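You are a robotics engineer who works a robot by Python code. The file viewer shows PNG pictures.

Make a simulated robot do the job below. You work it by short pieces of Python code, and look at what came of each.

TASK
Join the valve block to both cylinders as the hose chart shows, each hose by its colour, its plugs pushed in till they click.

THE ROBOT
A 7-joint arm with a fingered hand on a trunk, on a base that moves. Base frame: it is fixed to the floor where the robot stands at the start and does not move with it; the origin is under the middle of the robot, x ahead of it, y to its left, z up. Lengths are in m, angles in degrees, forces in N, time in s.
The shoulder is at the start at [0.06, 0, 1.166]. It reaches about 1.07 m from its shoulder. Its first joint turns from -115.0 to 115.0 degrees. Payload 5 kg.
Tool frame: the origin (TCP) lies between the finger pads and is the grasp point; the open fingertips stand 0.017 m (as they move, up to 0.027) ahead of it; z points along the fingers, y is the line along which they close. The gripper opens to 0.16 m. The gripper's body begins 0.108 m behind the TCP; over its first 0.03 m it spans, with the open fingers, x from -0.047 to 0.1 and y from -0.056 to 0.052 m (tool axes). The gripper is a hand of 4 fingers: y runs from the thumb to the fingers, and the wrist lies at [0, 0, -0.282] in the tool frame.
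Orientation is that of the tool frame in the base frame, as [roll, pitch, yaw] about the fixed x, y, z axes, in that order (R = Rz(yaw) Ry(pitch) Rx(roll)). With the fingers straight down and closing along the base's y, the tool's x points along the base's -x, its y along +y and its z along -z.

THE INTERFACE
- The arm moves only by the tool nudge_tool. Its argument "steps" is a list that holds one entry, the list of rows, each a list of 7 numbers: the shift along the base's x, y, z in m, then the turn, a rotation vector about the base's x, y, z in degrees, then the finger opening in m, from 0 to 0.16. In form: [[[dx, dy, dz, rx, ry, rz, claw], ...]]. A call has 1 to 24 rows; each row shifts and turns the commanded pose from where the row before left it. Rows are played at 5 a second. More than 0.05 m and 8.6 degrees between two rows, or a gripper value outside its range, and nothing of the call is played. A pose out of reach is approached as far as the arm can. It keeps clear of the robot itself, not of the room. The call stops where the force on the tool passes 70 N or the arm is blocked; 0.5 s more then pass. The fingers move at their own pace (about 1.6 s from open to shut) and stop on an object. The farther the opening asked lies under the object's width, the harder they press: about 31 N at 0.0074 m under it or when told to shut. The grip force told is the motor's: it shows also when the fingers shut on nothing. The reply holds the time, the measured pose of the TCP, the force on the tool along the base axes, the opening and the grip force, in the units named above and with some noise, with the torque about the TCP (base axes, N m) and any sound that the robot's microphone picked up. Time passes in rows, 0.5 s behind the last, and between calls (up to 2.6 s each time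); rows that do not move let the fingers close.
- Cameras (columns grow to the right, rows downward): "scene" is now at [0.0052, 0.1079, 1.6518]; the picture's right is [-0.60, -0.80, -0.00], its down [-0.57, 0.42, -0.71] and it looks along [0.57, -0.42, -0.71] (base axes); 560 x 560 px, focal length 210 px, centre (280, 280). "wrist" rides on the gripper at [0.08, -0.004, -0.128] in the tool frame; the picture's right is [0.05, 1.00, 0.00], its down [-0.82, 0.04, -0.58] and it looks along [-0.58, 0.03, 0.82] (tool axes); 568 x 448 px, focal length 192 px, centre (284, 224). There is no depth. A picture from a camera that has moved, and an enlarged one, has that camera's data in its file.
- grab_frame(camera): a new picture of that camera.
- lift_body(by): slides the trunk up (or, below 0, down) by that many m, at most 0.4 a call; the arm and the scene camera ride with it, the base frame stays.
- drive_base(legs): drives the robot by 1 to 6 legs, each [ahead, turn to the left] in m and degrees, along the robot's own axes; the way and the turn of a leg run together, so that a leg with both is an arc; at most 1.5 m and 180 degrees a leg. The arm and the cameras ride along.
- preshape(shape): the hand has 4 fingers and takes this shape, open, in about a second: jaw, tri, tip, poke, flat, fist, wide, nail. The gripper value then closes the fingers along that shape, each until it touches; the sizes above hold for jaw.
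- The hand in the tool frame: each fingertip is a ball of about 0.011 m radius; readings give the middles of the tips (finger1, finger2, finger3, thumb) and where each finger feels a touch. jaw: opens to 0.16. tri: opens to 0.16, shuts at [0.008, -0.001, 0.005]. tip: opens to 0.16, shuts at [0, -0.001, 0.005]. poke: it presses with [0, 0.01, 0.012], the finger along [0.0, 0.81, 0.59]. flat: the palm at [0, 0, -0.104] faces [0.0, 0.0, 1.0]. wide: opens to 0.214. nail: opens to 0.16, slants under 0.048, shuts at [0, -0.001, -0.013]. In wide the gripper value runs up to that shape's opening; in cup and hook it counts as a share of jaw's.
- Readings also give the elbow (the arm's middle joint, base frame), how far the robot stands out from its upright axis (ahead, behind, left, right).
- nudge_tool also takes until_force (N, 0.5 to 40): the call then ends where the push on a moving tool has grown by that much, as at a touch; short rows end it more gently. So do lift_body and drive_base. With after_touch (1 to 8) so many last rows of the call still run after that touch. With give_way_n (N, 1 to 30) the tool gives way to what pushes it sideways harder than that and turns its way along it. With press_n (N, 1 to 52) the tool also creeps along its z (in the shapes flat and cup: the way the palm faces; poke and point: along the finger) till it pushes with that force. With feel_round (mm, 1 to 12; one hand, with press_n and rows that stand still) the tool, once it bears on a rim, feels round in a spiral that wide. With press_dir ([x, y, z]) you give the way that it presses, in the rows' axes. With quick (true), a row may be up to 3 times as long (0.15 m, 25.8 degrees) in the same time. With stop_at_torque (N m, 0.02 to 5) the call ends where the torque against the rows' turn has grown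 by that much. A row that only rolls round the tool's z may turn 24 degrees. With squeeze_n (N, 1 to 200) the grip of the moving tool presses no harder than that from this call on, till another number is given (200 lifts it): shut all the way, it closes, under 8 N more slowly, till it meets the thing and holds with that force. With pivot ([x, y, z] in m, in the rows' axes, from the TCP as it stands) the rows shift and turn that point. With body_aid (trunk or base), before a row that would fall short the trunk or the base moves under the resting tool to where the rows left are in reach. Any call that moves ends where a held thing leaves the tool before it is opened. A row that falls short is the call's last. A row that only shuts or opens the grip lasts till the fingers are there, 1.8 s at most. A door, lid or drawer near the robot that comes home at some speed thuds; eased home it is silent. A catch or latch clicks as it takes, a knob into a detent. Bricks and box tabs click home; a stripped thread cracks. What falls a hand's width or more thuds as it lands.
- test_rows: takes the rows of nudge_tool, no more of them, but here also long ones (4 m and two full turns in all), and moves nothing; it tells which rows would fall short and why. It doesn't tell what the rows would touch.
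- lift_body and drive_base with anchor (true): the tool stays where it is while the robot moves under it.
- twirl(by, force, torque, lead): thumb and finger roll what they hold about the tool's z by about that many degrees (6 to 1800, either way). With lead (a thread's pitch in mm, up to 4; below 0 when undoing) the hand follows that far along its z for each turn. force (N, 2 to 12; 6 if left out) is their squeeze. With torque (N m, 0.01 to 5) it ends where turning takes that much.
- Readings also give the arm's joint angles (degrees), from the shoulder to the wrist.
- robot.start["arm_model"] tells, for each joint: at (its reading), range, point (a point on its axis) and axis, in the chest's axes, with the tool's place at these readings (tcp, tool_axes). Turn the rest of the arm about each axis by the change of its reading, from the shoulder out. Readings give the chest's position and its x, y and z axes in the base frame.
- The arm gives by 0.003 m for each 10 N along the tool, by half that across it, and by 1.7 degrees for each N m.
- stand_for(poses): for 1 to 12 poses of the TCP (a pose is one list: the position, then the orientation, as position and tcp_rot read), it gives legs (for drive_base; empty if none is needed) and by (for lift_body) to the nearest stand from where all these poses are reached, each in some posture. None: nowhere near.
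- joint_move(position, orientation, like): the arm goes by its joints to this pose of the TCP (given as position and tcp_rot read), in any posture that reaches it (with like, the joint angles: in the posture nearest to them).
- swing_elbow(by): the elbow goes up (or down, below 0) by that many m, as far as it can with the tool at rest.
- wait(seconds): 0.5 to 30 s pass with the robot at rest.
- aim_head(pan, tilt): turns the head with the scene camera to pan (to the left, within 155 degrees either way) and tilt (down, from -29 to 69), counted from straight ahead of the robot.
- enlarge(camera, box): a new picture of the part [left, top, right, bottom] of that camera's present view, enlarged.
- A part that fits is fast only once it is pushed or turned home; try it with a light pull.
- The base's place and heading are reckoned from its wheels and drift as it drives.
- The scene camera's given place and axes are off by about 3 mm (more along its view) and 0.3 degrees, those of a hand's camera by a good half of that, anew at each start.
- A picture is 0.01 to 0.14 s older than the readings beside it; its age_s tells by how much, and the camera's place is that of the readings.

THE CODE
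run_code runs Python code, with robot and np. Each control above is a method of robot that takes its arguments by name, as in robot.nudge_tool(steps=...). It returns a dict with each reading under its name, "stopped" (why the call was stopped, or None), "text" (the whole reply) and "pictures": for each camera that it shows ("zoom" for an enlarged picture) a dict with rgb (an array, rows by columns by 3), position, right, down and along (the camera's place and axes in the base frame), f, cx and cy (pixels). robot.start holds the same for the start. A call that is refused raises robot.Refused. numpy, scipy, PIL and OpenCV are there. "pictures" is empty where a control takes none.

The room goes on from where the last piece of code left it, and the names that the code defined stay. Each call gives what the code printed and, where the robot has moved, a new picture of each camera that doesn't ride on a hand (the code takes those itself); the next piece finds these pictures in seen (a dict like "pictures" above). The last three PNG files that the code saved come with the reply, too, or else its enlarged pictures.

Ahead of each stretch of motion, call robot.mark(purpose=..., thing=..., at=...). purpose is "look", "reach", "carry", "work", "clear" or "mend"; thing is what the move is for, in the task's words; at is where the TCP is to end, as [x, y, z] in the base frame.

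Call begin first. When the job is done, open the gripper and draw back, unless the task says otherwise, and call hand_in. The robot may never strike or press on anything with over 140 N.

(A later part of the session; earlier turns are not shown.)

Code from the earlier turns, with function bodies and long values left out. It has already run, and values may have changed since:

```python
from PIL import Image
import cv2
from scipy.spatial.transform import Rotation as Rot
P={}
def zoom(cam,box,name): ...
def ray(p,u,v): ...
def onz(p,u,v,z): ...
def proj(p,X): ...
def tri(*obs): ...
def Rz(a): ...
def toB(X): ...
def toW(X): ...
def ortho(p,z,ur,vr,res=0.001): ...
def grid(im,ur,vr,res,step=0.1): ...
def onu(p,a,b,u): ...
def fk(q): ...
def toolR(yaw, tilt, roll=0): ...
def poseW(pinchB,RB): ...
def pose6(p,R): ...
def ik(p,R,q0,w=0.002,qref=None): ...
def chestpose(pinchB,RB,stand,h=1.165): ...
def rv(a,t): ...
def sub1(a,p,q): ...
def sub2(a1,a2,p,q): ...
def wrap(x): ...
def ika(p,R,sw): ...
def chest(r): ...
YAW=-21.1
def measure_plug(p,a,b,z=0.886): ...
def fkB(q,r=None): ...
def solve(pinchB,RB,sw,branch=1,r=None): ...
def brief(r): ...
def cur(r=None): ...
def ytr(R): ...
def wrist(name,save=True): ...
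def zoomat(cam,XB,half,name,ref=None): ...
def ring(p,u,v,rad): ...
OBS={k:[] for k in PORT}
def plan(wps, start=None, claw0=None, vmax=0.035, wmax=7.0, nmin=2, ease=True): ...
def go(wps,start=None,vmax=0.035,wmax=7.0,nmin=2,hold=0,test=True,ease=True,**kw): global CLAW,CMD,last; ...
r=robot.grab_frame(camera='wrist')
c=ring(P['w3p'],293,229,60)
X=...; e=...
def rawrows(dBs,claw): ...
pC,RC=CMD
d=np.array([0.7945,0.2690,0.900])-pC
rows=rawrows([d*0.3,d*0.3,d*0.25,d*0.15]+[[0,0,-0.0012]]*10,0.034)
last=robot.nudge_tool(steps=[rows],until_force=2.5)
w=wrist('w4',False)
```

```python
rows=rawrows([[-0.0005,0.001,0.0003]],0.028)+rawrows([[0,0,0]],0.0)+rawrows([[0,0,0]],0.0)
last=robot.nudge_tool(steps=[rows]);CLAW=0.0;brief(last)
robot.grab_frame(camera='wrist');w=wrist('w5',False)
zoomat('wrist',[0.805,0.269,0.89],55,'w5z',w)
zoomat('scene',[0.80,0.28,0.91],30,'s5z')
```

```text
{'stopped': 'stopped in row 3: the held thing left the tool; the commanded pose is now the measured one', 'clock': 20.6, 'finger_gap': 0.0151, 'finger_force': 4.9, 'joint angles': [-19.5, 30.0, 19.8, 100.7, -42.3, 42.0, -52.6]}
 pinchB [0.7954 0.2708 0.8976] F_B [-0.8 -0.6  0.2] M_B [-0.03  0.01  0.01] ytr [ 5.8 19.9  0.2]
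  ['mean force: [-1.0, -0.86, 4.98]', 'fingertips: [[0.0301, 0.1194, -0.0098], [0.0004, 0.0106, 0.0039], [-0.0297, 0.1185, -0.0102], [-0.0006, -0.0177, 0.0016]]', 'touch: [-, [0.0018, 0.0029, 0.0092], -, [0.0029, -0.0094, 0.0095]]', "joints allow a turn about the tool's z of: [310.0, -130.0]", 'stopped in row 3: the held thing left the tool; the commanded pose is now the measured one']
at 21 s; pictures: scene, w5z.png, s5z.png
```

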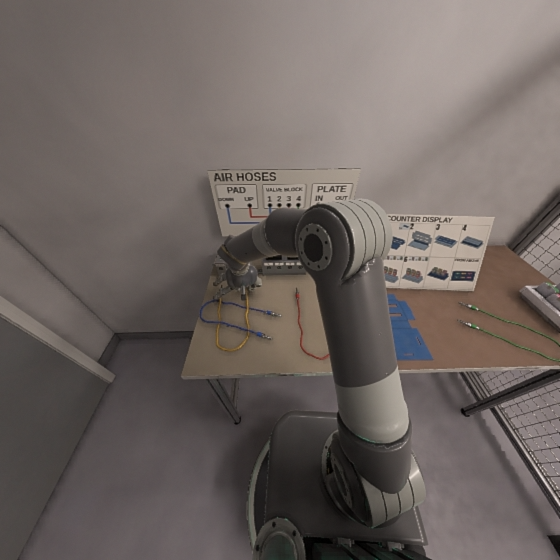

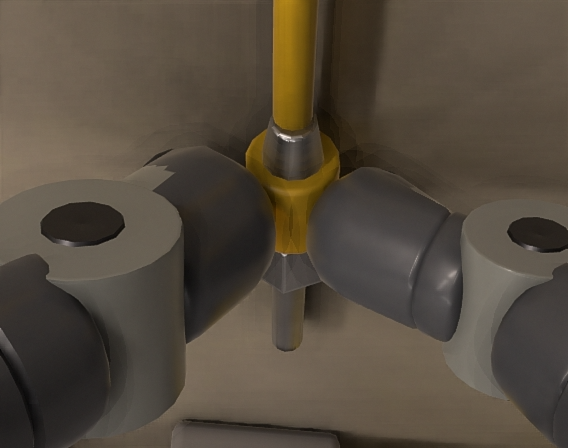

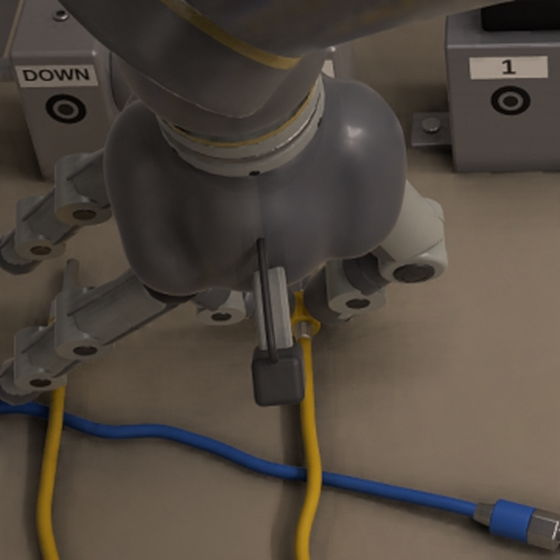

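```python
robot.mark(purpose='mend',thing='yellow hose plug',at=[float(x) for x in toW([0.795,0.27,0.935])])
p,R=cur()
CLAW=0.035
go([(p+[0,0,0.004],R,0.04),((0.795,0.270,0.93),toolR(5.5,0),0.05)],vmax=0.015,wmax=6)
last=robot.preshape(shape='nail');brief(last);CLAW=last['finger_gap']
robot.grab_frame(camera='wrist');w=wrist('w6')
```

```text
6 rows
{'stopped': None, 'clock': 23.0, 'finger_gap': 0.0492, 'finger_force': 0.1, 'joint angles': [-16.2, 39.4, 24.0, 77.9, -38.8, 78.0, -80.1]}
 pinchB [0.7945 0.269  0.9302] F_B [-0.8 -0.1 -0.4] M_B [0.   0.02 0.02] ytr [ 5.5  0.1 -0.3]
  ['fingertips: [[0.0307, 0.1226, -0.0131], [0.0, 0.0345, 0.0051], [-0.0298, 0.1217, -0.0132], [0.0, -0.0374, 0.0035]]', "joints allow a turn about the tool's z of: [350.0, -100.0]"]
{'stopped': None, 'clock': 23.9, 'finger_gap': 0.1599, 'finger_force': 0.1, 'joint angles': [-16.2, 39.4, 24.0, 77.9, -38.9, 78.0, -80.0]}
 pinchB [0.7944 0.2689 0.9304] F_B [-0.2 -0.2  0.3] M_B [ 0.03 -0.01 -0.02] ytr [ 5.5  0.2 -0.3]
  ['fingertips: [[0.0307, 0.1226, -0.0131], [0.0003, 0.0877, 0.007], [-0.0298, 0.1217, -0.0132], [-0.0002, -0.0909, 0.0051]]']
at 24 s; pictures: scene, w6.png
```

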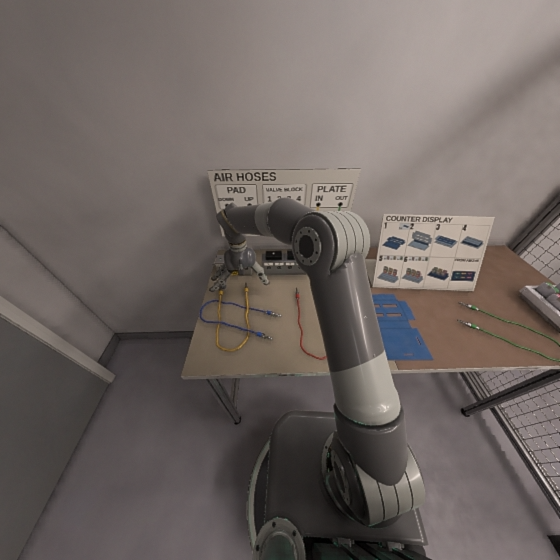

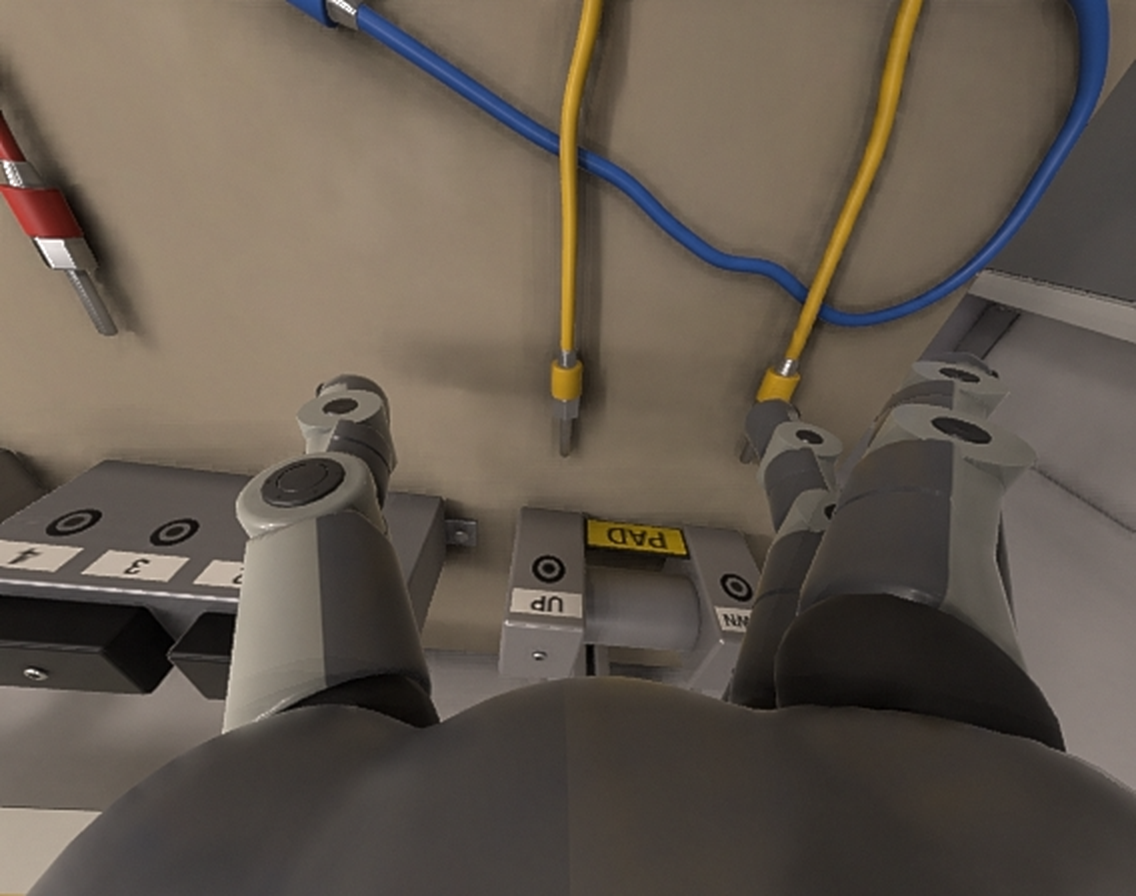

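```python
robot.mark(purpose='reach',thing='yellow hose plug',at=[float(x) for x in toW([0.795,0.27,0.882])])
rows=rawrows([[0,0.0002,-0.003]]*8,0.028)
last=robot.nudge_tool(steps=[rows]);CLAW=0.028;brief(last)
robot.grab_frame(camera='wrist');w=wrist('w7')
zoomat('wrist',[0.80,0.27,0.91],90,'w7z',w)
zoomat('scene',[0.80,0.30,0.94],36,'s7z')
```

```text
{'stopped': None, 'clock': 26.0, 'finger_gap': 0.0459, 'finger_force': 0.0, 'joint angles': [-16.4, 41.0, 23.7, 78.9, -38.6, 75.0, -78.4]}
 pinchB [0.7956 0.2712 0.9075] F_B [-0.6  0.3 -0.3] M_B [-0.02  0.03  0.02] ytr [ 5.5  0.1 -0.3]
  ['fingertips: [[0.0302, 0.1213, -0.0125], [-0.0003, 0.0263, -0.0116], [-0.0292, 0.1202, -0.0121], [0.0004, -0.0416, -0.0057]]', "joints allow a turn about the tool's z of: [350.0, -100.0]"]
at 26 s; pictures: scene, w7.png, w7z.png, s7z.png
```

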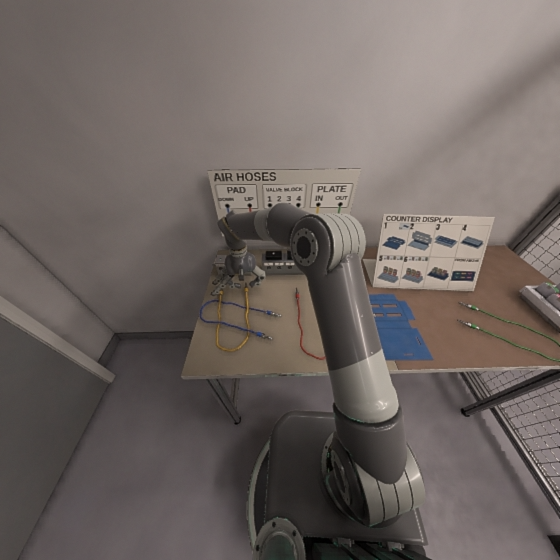

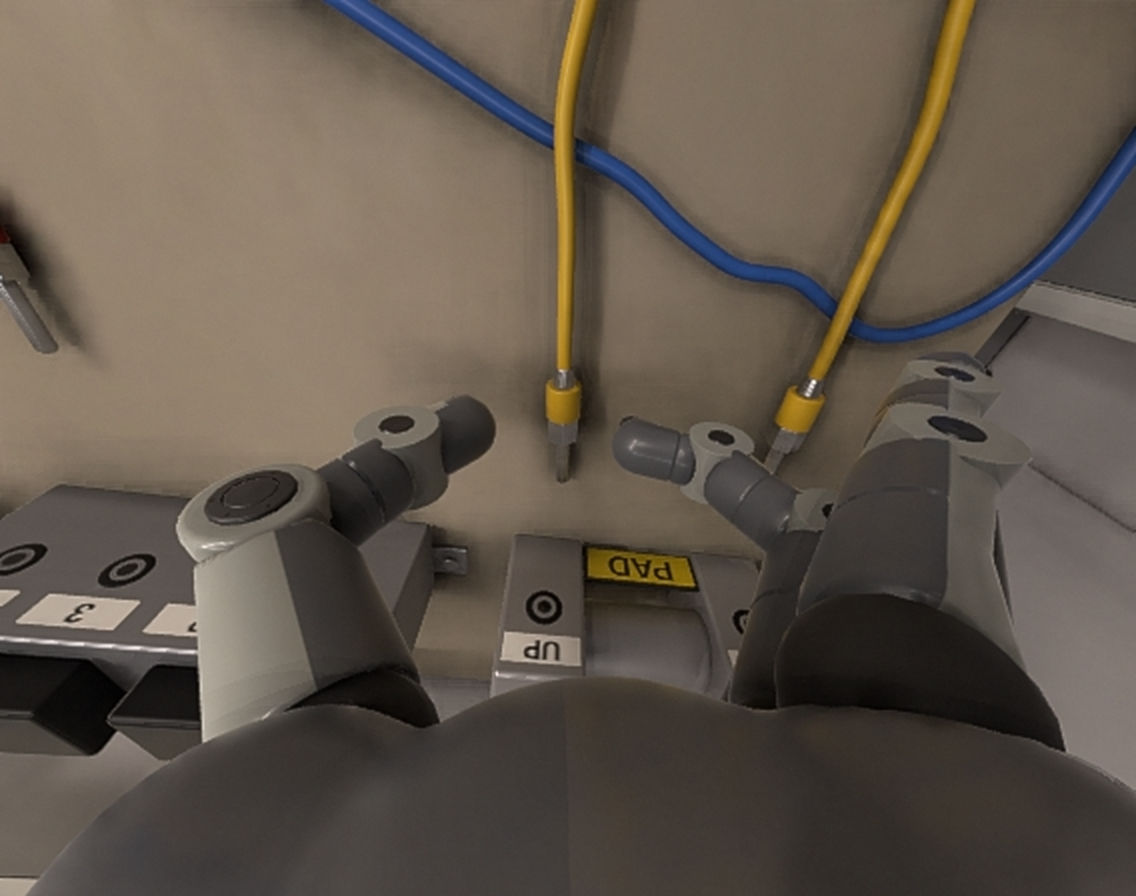

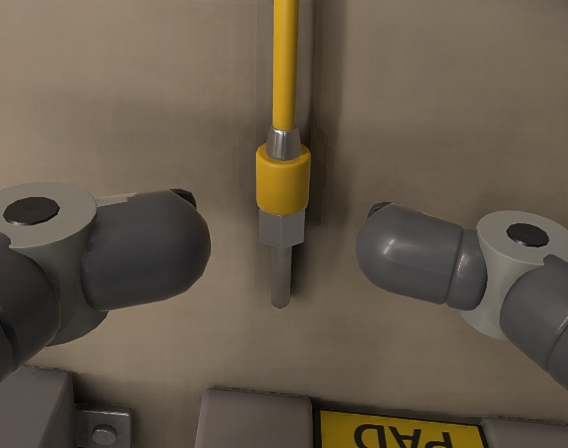

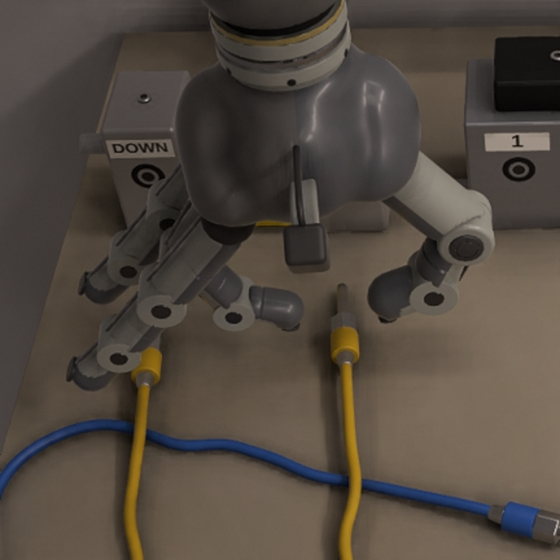

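```python
robot.grab_frame(camera='wrist');w=wrist('w7')
zoom('wrist',[150,150,420,330],'w7z')
zoomat('scene',[0.80,0.30,0.94],36,'s7z')
print(robot.test_rows(steps=[[[0,0,0,0,0,0,0.028]]])['text'])
print(w['position'],last['position'])
```

```text
every row is in reach
fingertips at the last pose, as now bent (base frame): [[0.844, 0.092, 0.923], [0.846, -0.009, 0.923], [0.901, 0.076, 0.923], [0.832, -0.062, 0.926]]
[ 0.7625 -0.0149  1.0394] [0.8402, -0.0324, 0.9125]
at 26 s; pictures: scene, w7.png, w7z.png, s7z.png
```

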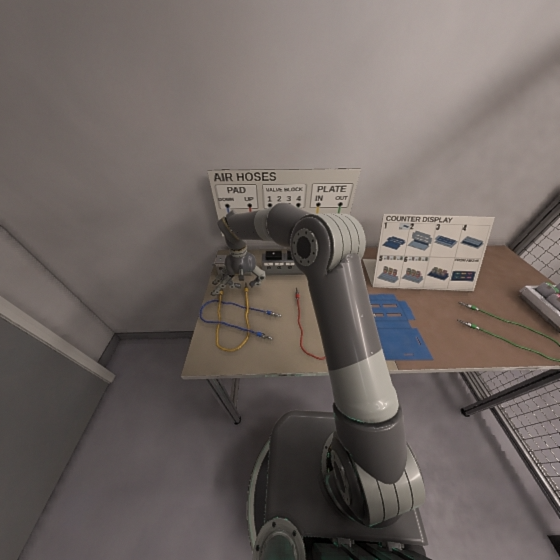

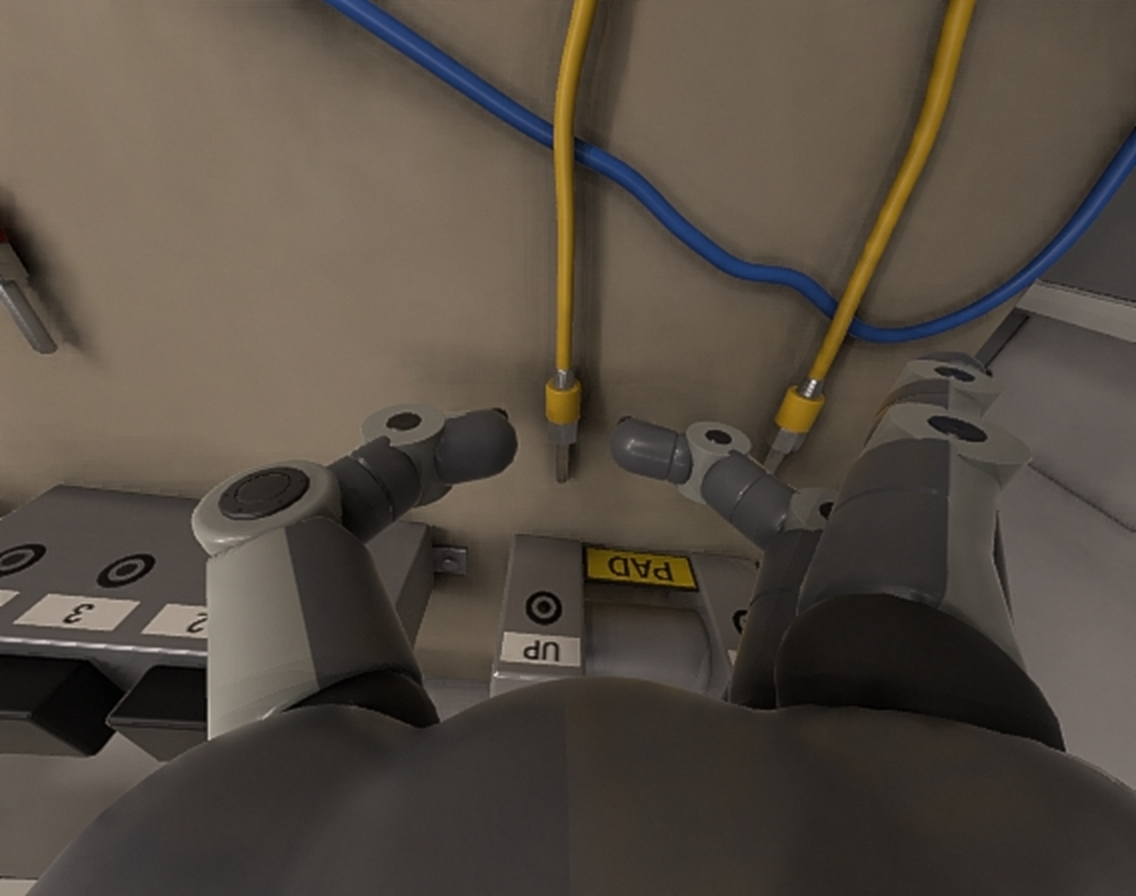

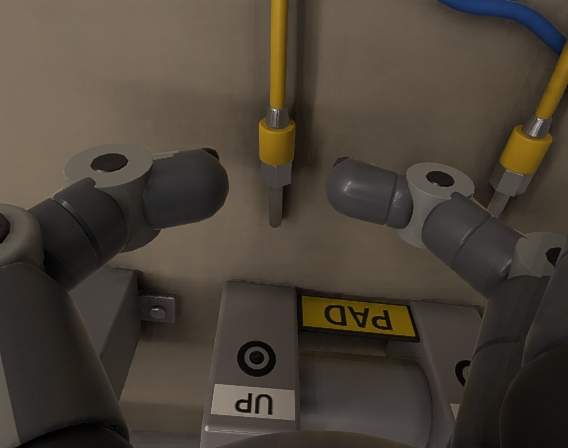

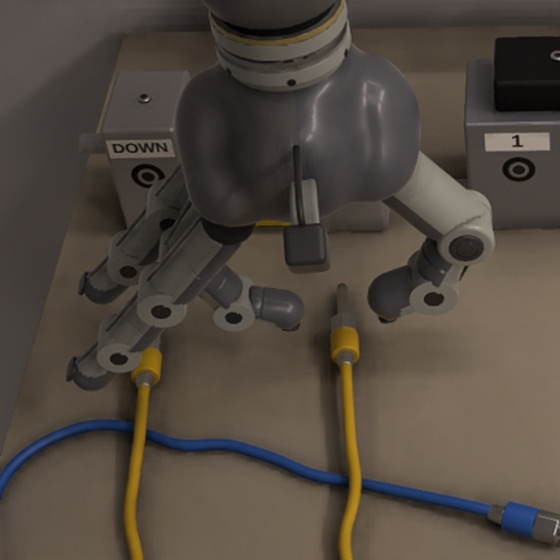

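```python
def toT(Xw,r=None):
    r=r or last;R=Rot.from_euler('xyz',r['tcp_rot'],degrees=True).as_matrix();return R.T@(np.array(Xw)-np.array(r['position']))
for k,a,b in [('thumbK2',(404/2,421/2),(433,298)),('thumbK1',(265/2,492/2),(464,246)),('fingK2',(718/2,437/2),(233,318)),('f1K2',(955/2,373/2),(118,358)),('f1K1',(957/2,428/2),(161,312))]:
    X,e=tri((P['w7'],*a),(P['s7z'],*b));print(k,toT(X),e)
    o,d=ray(P['w7'],*a);oT=toT(o);dT=toT(o+d)-oT
    for x in ([0.0125,0.016,0.019] if k[:2]!='f1' else [0.043]): print('    x',x,oT+dT*(x-oT[0])/dT[0])
zoomat('wrist',[0.81,0.27,0.888],48,'w7p',P['w7'])
zoomat('wrist',[0.893,0.273,0.928],48,'w7q',P['w7'])
```

```text
thumbK2 [ 0.0143 -0.0526 -0.026 ] [0.0007, 0.0007]
    x 0.0125 [ 0.0125 -0.054  -0.0219]
    x 0.016 [ 0.016  -0.0514 -0.0274]
    x 0.019 [ 0.019  -0.0492 -0.0321]
thumbK1 [ 0.0157 -0.0713 -0.062 ] [0.0012, 0.0012]
    x 0.0125 [ 0.0125 -0.0755 -0.0569]
    x 0.016 [ 0.016  -0.0718 -0.0606]
    x 0.019 [ 0.019  -0.0686 -0.0637]
fingK2 [ 0.0091  0.0501 -0.0194] [0.001, 0.001]
    x 0.0125 [ 0.0125  0.0473 -0.0233]
    x 0.016 [ 0.016   0.0446 -0.0287]
    x 0.019 [ 0.019   0.0423 -0.0334]
f1K2 [ 0.0397  0.1039 -0.03  ] [0.0012, 0.0012]
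    x 0.043 [ 0.043   0.0964 -0.0355]
f1K1 [ 0.0407  0.077  -0.0612] [0.0008, 0.0008]
    x 0.043 [ 0.043   0.073  -0.0636]
at 26 s; pictures: w7p.png, w7q.png
```

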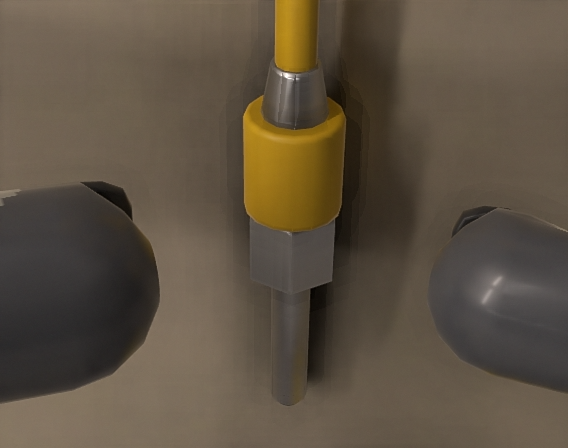

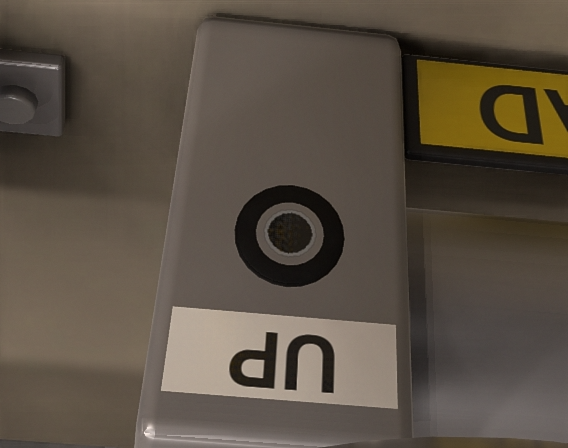

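```python
c=ring(P['w7q'],289,235,70);OBS['UP'].append((P['w7q'],c[0],c[1]));X,e=tri(*OBS['UP'][1:]);print('UP',toB(X),e)
X,e=tri(*OBS['UP'][2:]);print('UP',toB(X),e)
for n in ['w2a','w3p','w7q']:
    p=P[n];o=[x for x in OBS['UP'] if x[0] is p][0];print(n,onu(p,o[1],o[2],0.894))
def colmask(rgb,col):
    h=cv2.cvtColor(np.ascontiguousarray(rgb),cv2.COLOR_RGB2HSV).astype(int);H,S,V=h[...,0],h[...,1],h[...,2]
    if col=='y': return (H>=15)&(H<=30)&(S>150)&(V>45)
    if col=='r': return ((H<=6)|(H>=172))&(S>135)&(V>35)
    if col=='b': return (H>=100)&(H<=122)&(S>110)&(V>30)
    if col=='g': return (H>=40)&(H<=80)&(S>90)&(V>25)
def projm(p,XB):
    d=np.array(XB)@Rz(YAW).T-np.array(p['position']);a=d@np.linalg.inv(np.array([p['right'],p['down'],p['along']]).T).T
    return np.stack([p['cx']+p['f']*a[...,0]/a[...,2],p['cy']+p['f']*a[...,1]/a[...,2]],-1)
GEO=dict(rs=0.008,hs=0.008,hex=0.019,tip=0.049,rst=0.003,tail=-0.016)
def axis(yaw,pitch): return np.array([np.cos(np.radians(yaw))*np.cos(np.radians(pitch)),np.sin(np.radians(yaw))*np.cos(np.radians(pitch)),np.sin(np.radians(pitch))])
def circ(C,a,r,n=48):
    e1=np.cross(a,[0,0,1.]);e1/=np.linalg.norm(e1);e2=np.cross(a,e1);t=np.linspace(0,2*np.pi,n,endpoint=False)
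    return C+r*(np.outer(np.cos(t),e1)+np.outer(np.sin(t),e2))
def parts(C,a):
    g=GEO
    sl=np.vstack([circ(C+a*(s*g['hs']),a,g['rs']-0.001) for s in(-1,1)]+[circ(C+a*(s*(g['hs']-0.001)),a,g['rs']) for s in(-1,1)])
    st=np.vstack([circ(C+a*g['hex'],a,g['rst'])]+[circ(C+a*(g['tip']-0.003+0.003*np.sin(t)),a,g['rst']*np.cos(t)+1e-5) for t in np.linspace(0,np.pi/2,5)])
    hx=np.vstack([circ(C+a*g['hs'],a,0.0078),circ(C+a*g['hex'],a,0.0078)])
    tl=np.vstack([circ(C-a*g['hs'],a,0.005),circ(C+a*g['tail'],a,0.0036)])
    return sl,st,hx,tl
def overlay(p,C,a,name,extra=(),k=2):
    im=cv2.resize(np.ascontiguousarray(p['rgb']),None,fx=k,fy=k,interpolation=cv2.INTER_CUBIC)
    if C is not None:
        for X,col in zip(parts(np.array(C),a),[(0,255,255),(0,255,0),(255,0,255),(255,255,255)]):
            h=cv2.convexHull(((projm(p,X)*k-0.5)*16).astype(np.int32));cv2.polylines(im,[h],True,col,1,cv2.LINE_AA,4)
    for X in extra:
        cv2.polylines(im,[((projm(p,X)*k-0.5)*16).astype(np.int32)],True,(255,60,60),1,cv2.LINE_AA,4)
    Image.fromarray(im).save(name+'.png')
A,yw,L=measure_plug(P['w7p'],(294,163),(288.5,404),0.888);print(A,yw,L)
overlay(P['w7p'],A,axis(yw,0),'ov1')
overlay(P['w3z'],A,axis(yw,0),'ov2')
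A2,yw2,L=measure_plug(P['w2d'],(358,247),(76,82),0.888);print(A2,yw2,L)
overlay(P['w2d'],A2,axis(yw2,0),'ov3')
```

```text
UP [0.8926 0.2736 0.9292] [0.0007, 0.0007, 0.0008]
UP [0.9014 0.2747 0.9246] [0.0003, 0.0003]
w2a [0.894  0.2731 0.9277]
w3p [0.894  0.2742 0.928 ]
w7q [0.894  0.2739 0.9293]
[0.7988 0.2696 0.888 ] 6.863911975703844 0.04789735805487681
[0.6794 0.1724 0.888 ] -109.1666928062534 0.04927478056937643
at 26 s; pictures: ov1.png, ov2.png, ov3.png
```

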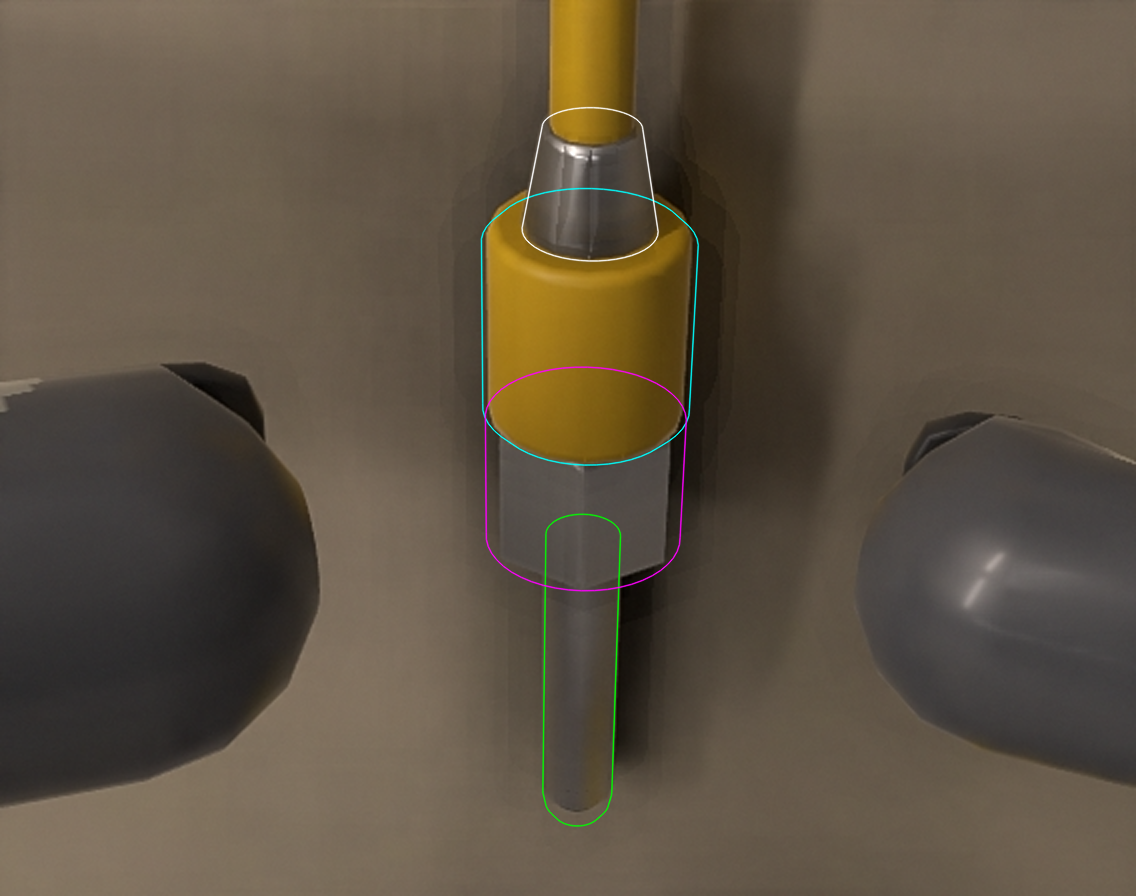

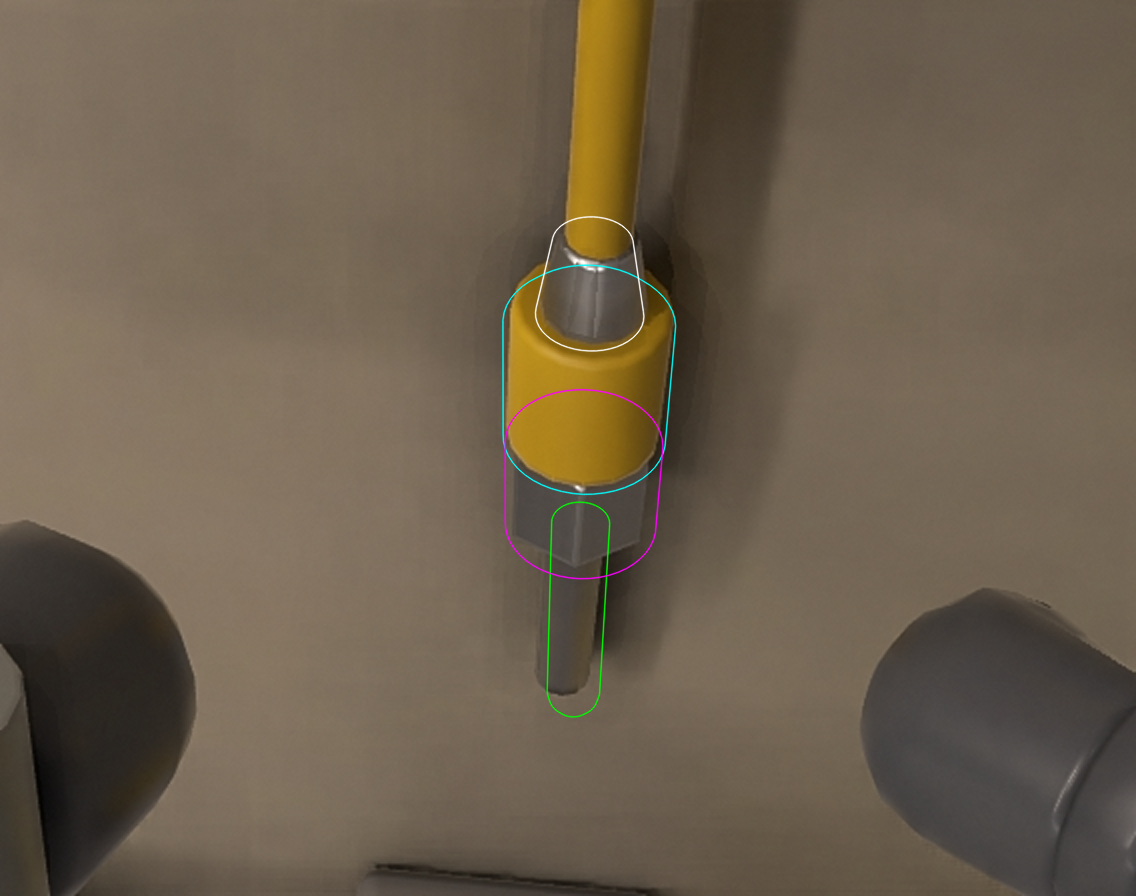

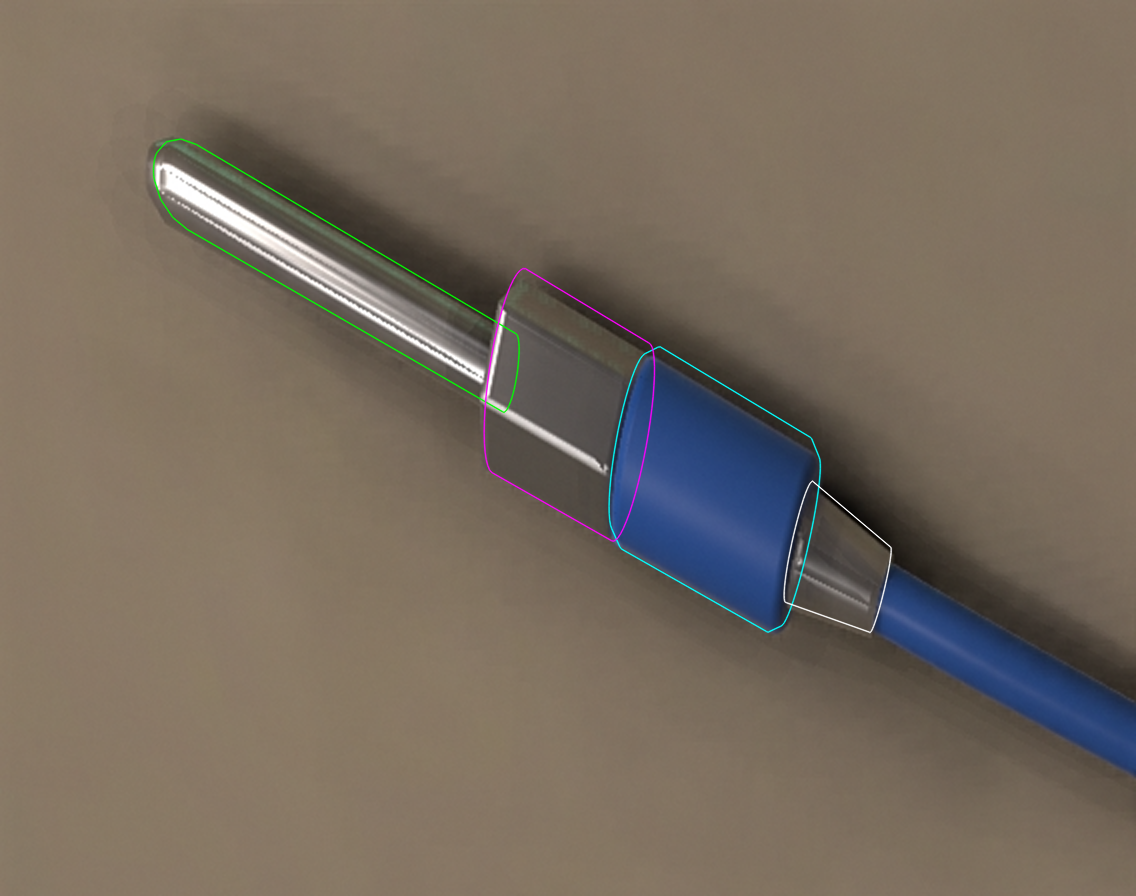

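```python
GEO.update(rs=0.0077,tip=0.0493)
PINCH=np.array([0,-0.001,-0.0085])
Rw=Rot.from_euler('xyz',last['tcp_rot'],degrees=True).as_matrix()
for nm,t in [('f2',[-0.0003,0.0255,-0.0116])]:
    print(nm,proj(P['w7p'],np.array(last['position'])+Rw@np.array(t)))
print(cur()[0])
tg=np.array([0.7985,0.2696,0.8935]);RB=toolR(6.9,0,3)
rows=plan([(tg,RB,0.028)],vmax=0.008,nmin=4)+rawrows([[0,0,-0.0012]]*9,0.028)
last=robot.nudge_tool(steps=[rows],until_force=2.5);brief(last)
robot.grab_frame(camera='wrist');w=wrist('w8',False)
zoomat('wrist',[0.807,0.27,0.888],60,'w8z',w)
zoomat('scene',[0.80,0.32,0.91],32,'s8z')
```

```text
f2 [518.5506 293.8684]
[0.7956 0.2713 0.921 ]
{'stopped': "stopped in row 11: the force on the tool changed by as much as was asked; the commanded pose now lies on the row's line, as far along as the tool got", 'clock': 29.3, 'finger_gap': 0.0286, 'finger_force': 0.0, 'joint angles': [-13.4, 42.9, 25.4, 81.4, -35.4, 68.4, -79.1]}
 pinchB [0.7974 0.269  0.8881] F_B [0.2 0.2 2.1] M_B [-0.05 -0.01  0.02] ytr [6.9 0.3 3.2]
  ['fingertips: [[0.0301, 0.1252, -0.0148], [-0.0007, 0.0251, -0.0122], [-0.0305, 0.1246, -0.015], [0.0001, -0.027, -0.0136]]', 'touch: [-, -, -, [0.0001, -0.0266, -0.0014]]', "joints allow a turn about the tool's z of: [350.0, -100.0]", "stopped in row 11: the force on the tool changed by as much as was asked; the commanded pose now lies on the row's line, as far along as the tool got"]
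at 29 s; pictures: scene, w8z.png, s8z.png
```

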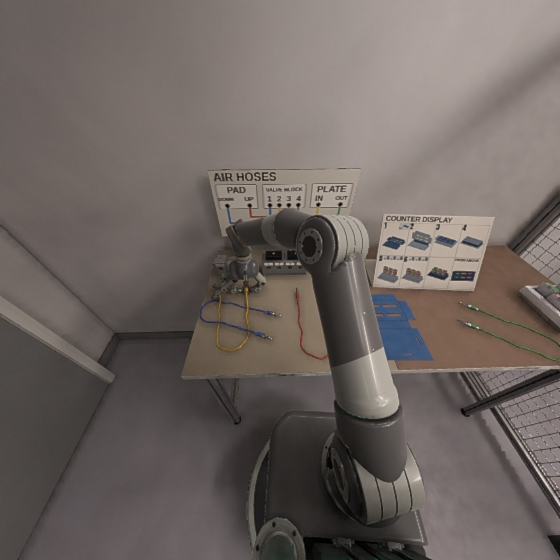

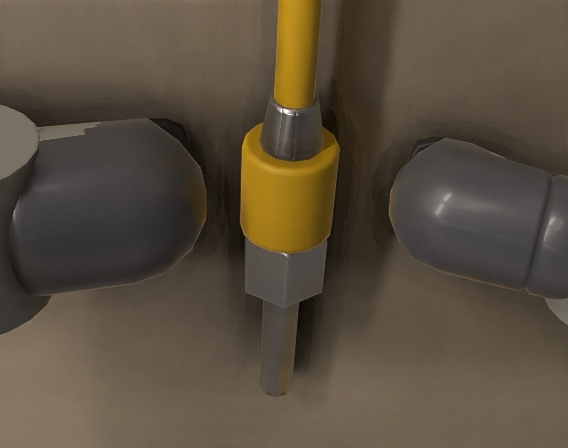

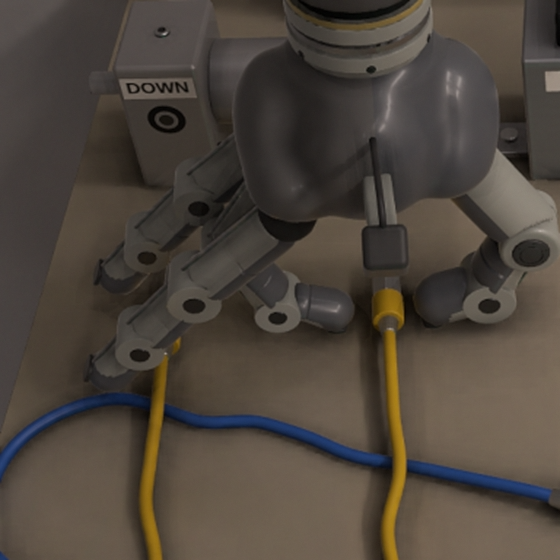

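```python
rows=rawrows([[0.0002,-0.001,0]],0.0)+rawrows([[0,0,0]]*3,0.0)
last=robot.nudge_tool(steps=[rows],squeeze_n=5,press_n=3);CLAW=0.0;brief(last)
robot.grab_frame(camera='wrist');w=wrist('w9',False)
zoomat('wrist',[0.807,0.27,0.888],60,'w9z',w)
zoomat('scene',[0.80,0.27,0.90],24,'s9z')
```

```text
{'stopped': None, 'clock': 30.6, 'finger_gap': 0.0109, 'finger_force': 4.8, 'joint angles': [-13.3, 42.9, 25.5, 81.5, -35.3, 68.4, -79.2]}
 pinchB [0.7989 0.2687 0.8872] F_B [-0.5  0.4  0.5] M_B [0.01 0.05 0.01] ytr [6.9 0.3 3.3]
  ['mean force: [-0.2, -0.26, 0.26]', 'fingertips: [[0.0298, 0.122, -0.0127], [-0.0005, 0.0142, -0.0121], [-0.03, 0.1223, -0.0129], [0.0002, -0.0196, -0.0141]]', 'touch: [-, [0.0007, 0.0049, -0.0115], -, [0.0003, -0.0087, -0.0114]]', "joints allow a turn about the tool's z of: [350.0, -100.0]"]
at 31 s; pictures: scene, w9z.png, s9z.png
```

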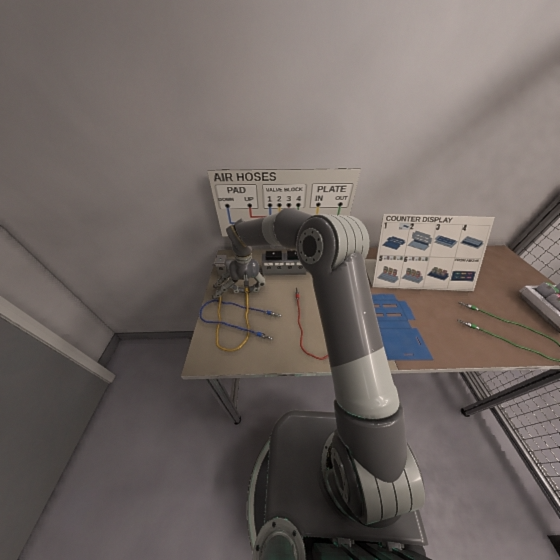

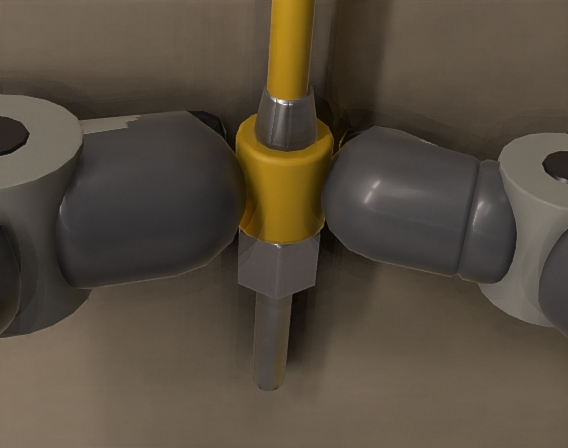

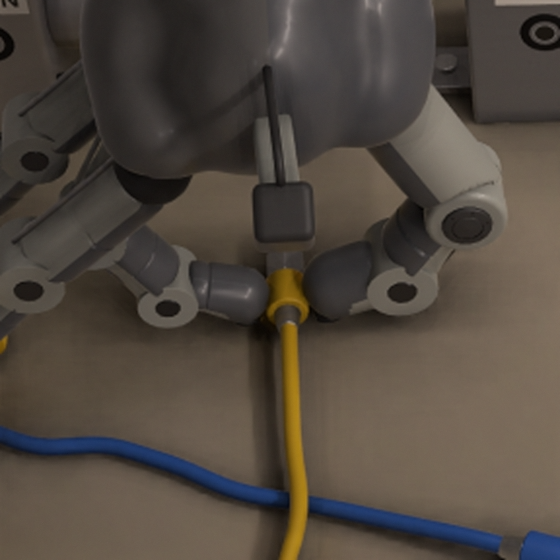

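```python
UF=0.895
print('block top front',onu(P['w2b'],480,300,UF),onu(P['w2b'],170,270,UF))
print('block foot',onu(P['w2b'],517,120,UF))
zt=onu(P['w2b'],480,300,UF)[2]
for k,uv in {'sol front bottom L':(430,315),'sol front bottom R':(197,295)}.items():
    X=toB(onz(P['w2b'],*uv,zt));print(k,X)
us=X[0]
print('sol front top',onu(P['w2b'],418,370,us),onu(P['w2b'],182,346,us))
print('cap top',onu(P['w3p'],188,378,UF),onu(P['w3p'],386,390,UF),onu(P['w7q'],146,432,UF))
print('IN/OUT caps',onu(P['w2c'],405,241,UF),onu(P['w2c'],288,228,UF),onu(P['w2c'],73,209,UF))
for k in OBS:
    print(k,[onu(o[0],o[1],o[2],UF) for o in OBS[k][1:]],'scene',onu(OBS[k][0][0],*OBS[k][0][1:],0.9))
for k,uv in {'3':(416,226),'4':(143,205)}.items(): print(k,onu(P['w3v'],*uv,UF))
zoom('scene',[340,205,430,295],'s9c')
```

```text
block top front [0.895  0.2013 0.9602] [0.895  0.1079 0.9601]
block foot [0.895  0.2023 0.8799]
sol front bottom L [0.9056 0.185  0.9602]
sol front bottom R [0.9067 0.113  0.9602]
sol front top [0.9067 0.1848 0.9807] [0.9067 0.114  0.9797]
cap top [0.895  0.2547 0.9612] [0.895  0.2945 0.9611] [0.895  0.2548 0.9616]
IN/OUT caps [ 0.895  -0.0479  0.9598] [ 0.895  -0.0877  0.959 ] [ 0.895  -0.1572  0.9598]
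DOWN [array([0.895 , 0.3834, 0.927 ])] scene [0.9    0.3864 0.9264]
UP [array([0.895 , 0.2732, 0.9268]), array([0.895 , 0.2743, 0.9276]), array([0.895 , 0.274 , 0.9286])] scene [0.9    0.2757 0.9262]
1 [array([0.895 , 0.1732, 0.9267])] scene [0.9    0.1754 0.926 ]
2 [array([0.895 , 0.126 , 0.9266])] scene [0.9    0.1281 0.926 ]
3 [] scene [0.9    0.0806 0.9259]
4 [] scene [0.9    0.0332 0.9258]
IN [array([ 0.895 , -0.0691,  0.9264])] scene [ 0.9    -0.0673  0.9257]
OUT [array([ 0.895 , -0.1804,  0.9262])] scene [ 0.9    -0.1783  0.9256]
3 [0.895  0.0792 0.9278]
4 [0.895  0.0319 0.928 ]
at 31 s; pictures: s9c.png
```

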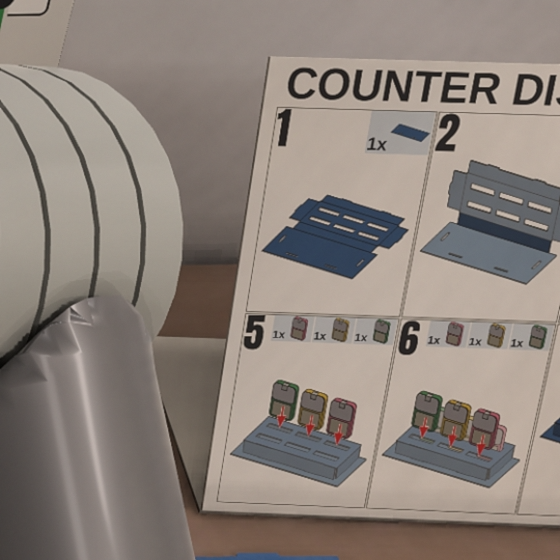

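```python
print('card',toB(onz(P['s9c'],203,513,0.881)),toB(onz(P['s9c'],268,57,1.143)))
robot.mark(purpose='carry',thing='yellow hose plug to PLATE IN',at=[float(x) for x in toW([0.876,-0.069,0.9185])])
rows=rawrows([[0,0,0],[0,0,0.004],[0,0,0.008],[0,-0.001,0.008],[0,-0.002,0.008],[0,-0.003,0.008],[0,-0.003,0.005]],0.0)
last=robot.nudge_tool(steps=[rows],squeeze_n=18);brief(last)
robot.grab_frame(camera='wrist');w=wrist('w10',False)
zoomat('wrist',cur()[0]+[0.008,0,0],60,'w10z',w)
zoomat('scene',[0.72,0.27,0.90],55,'s10z')
```

```text
card [ 0.8091 -0.2748  0.881 ] [ 0.9636 -0.2874  1.143 ]
{'stopped': None, 'clock': 32.5, 'finger_gap': 0.0066, 'finger_force': 18.0, 'joint angles': [-12.1, 39.5, 26.0, 80.7, -35.3, 73.1, -82.3]}
 pinchB [0.7966 0.26   0.9297] F_B [-0.9  0.4 -0.6] M_B [-0.01 -0.03  0.  ] ytr [6.9 0.4 3.3]
  ['fingertips: [[0.0297, 0.098, 0.0037], [-0.0004, 0.0133, -0.0122], [-0.0298, 0.097, 0.0039], [0.0003, -0.0181, -0.0143]]', 'touch: [-, [0.0002, 0.0045, -0.0112], -, [0.0005, -0.0092, -0.0111]]', "joints allow a turn about the tool's z of: [350.0, -100.0]"]
at 32 s; pictures: scene, w10z.png, s10z.png
```

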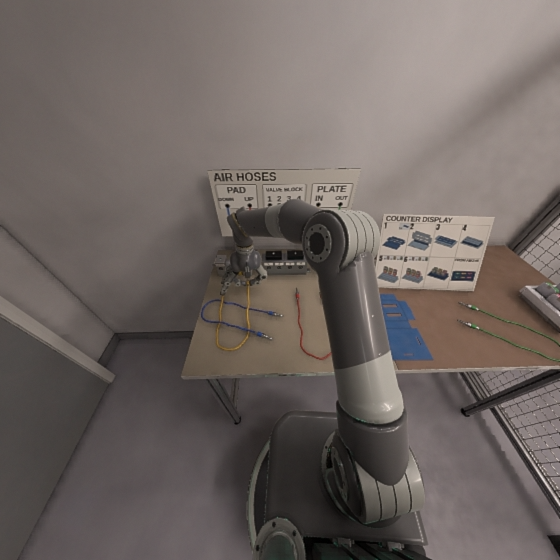

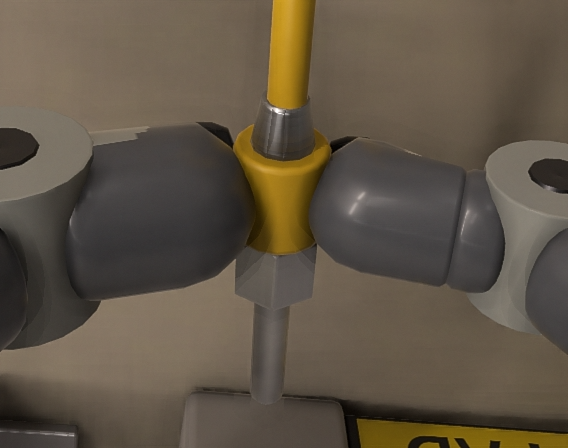

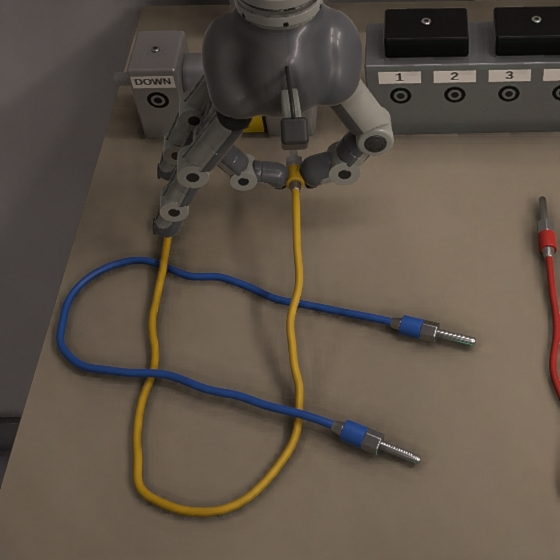

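```python
def tipsnow():
    t=robot.test_rows(steps=[[[0,0,0,0,0,0,CLAW]]]);return np.array([toT(x) for x in t['fingertips at the last pose, as now bent (base frame)']])
print(tipsnow())
robot.grab_frame(camera='wrist');w=wrist('w10')
zoomat('wrist',cur()[0]+[0.015,0,0],48,'w10z',w)
C=cur()[0]+[0,-0.001,0.002]
overlay(P['w10z'],C,axis(6.9,0),'ov1')
zoomat('scene',cur()[0],20,'s10p')
```

```text
[[ 0.0278  0.0969  0.0037]
 [-0.0021  0.0124 -0.012 ]
 [-0.0323  0.0956  0.004 ]
 [-0.0017 -0.0186 -0.0138]]
at 32 s; pictures: scene, w10z.png, ov1.png, s10p.png
```

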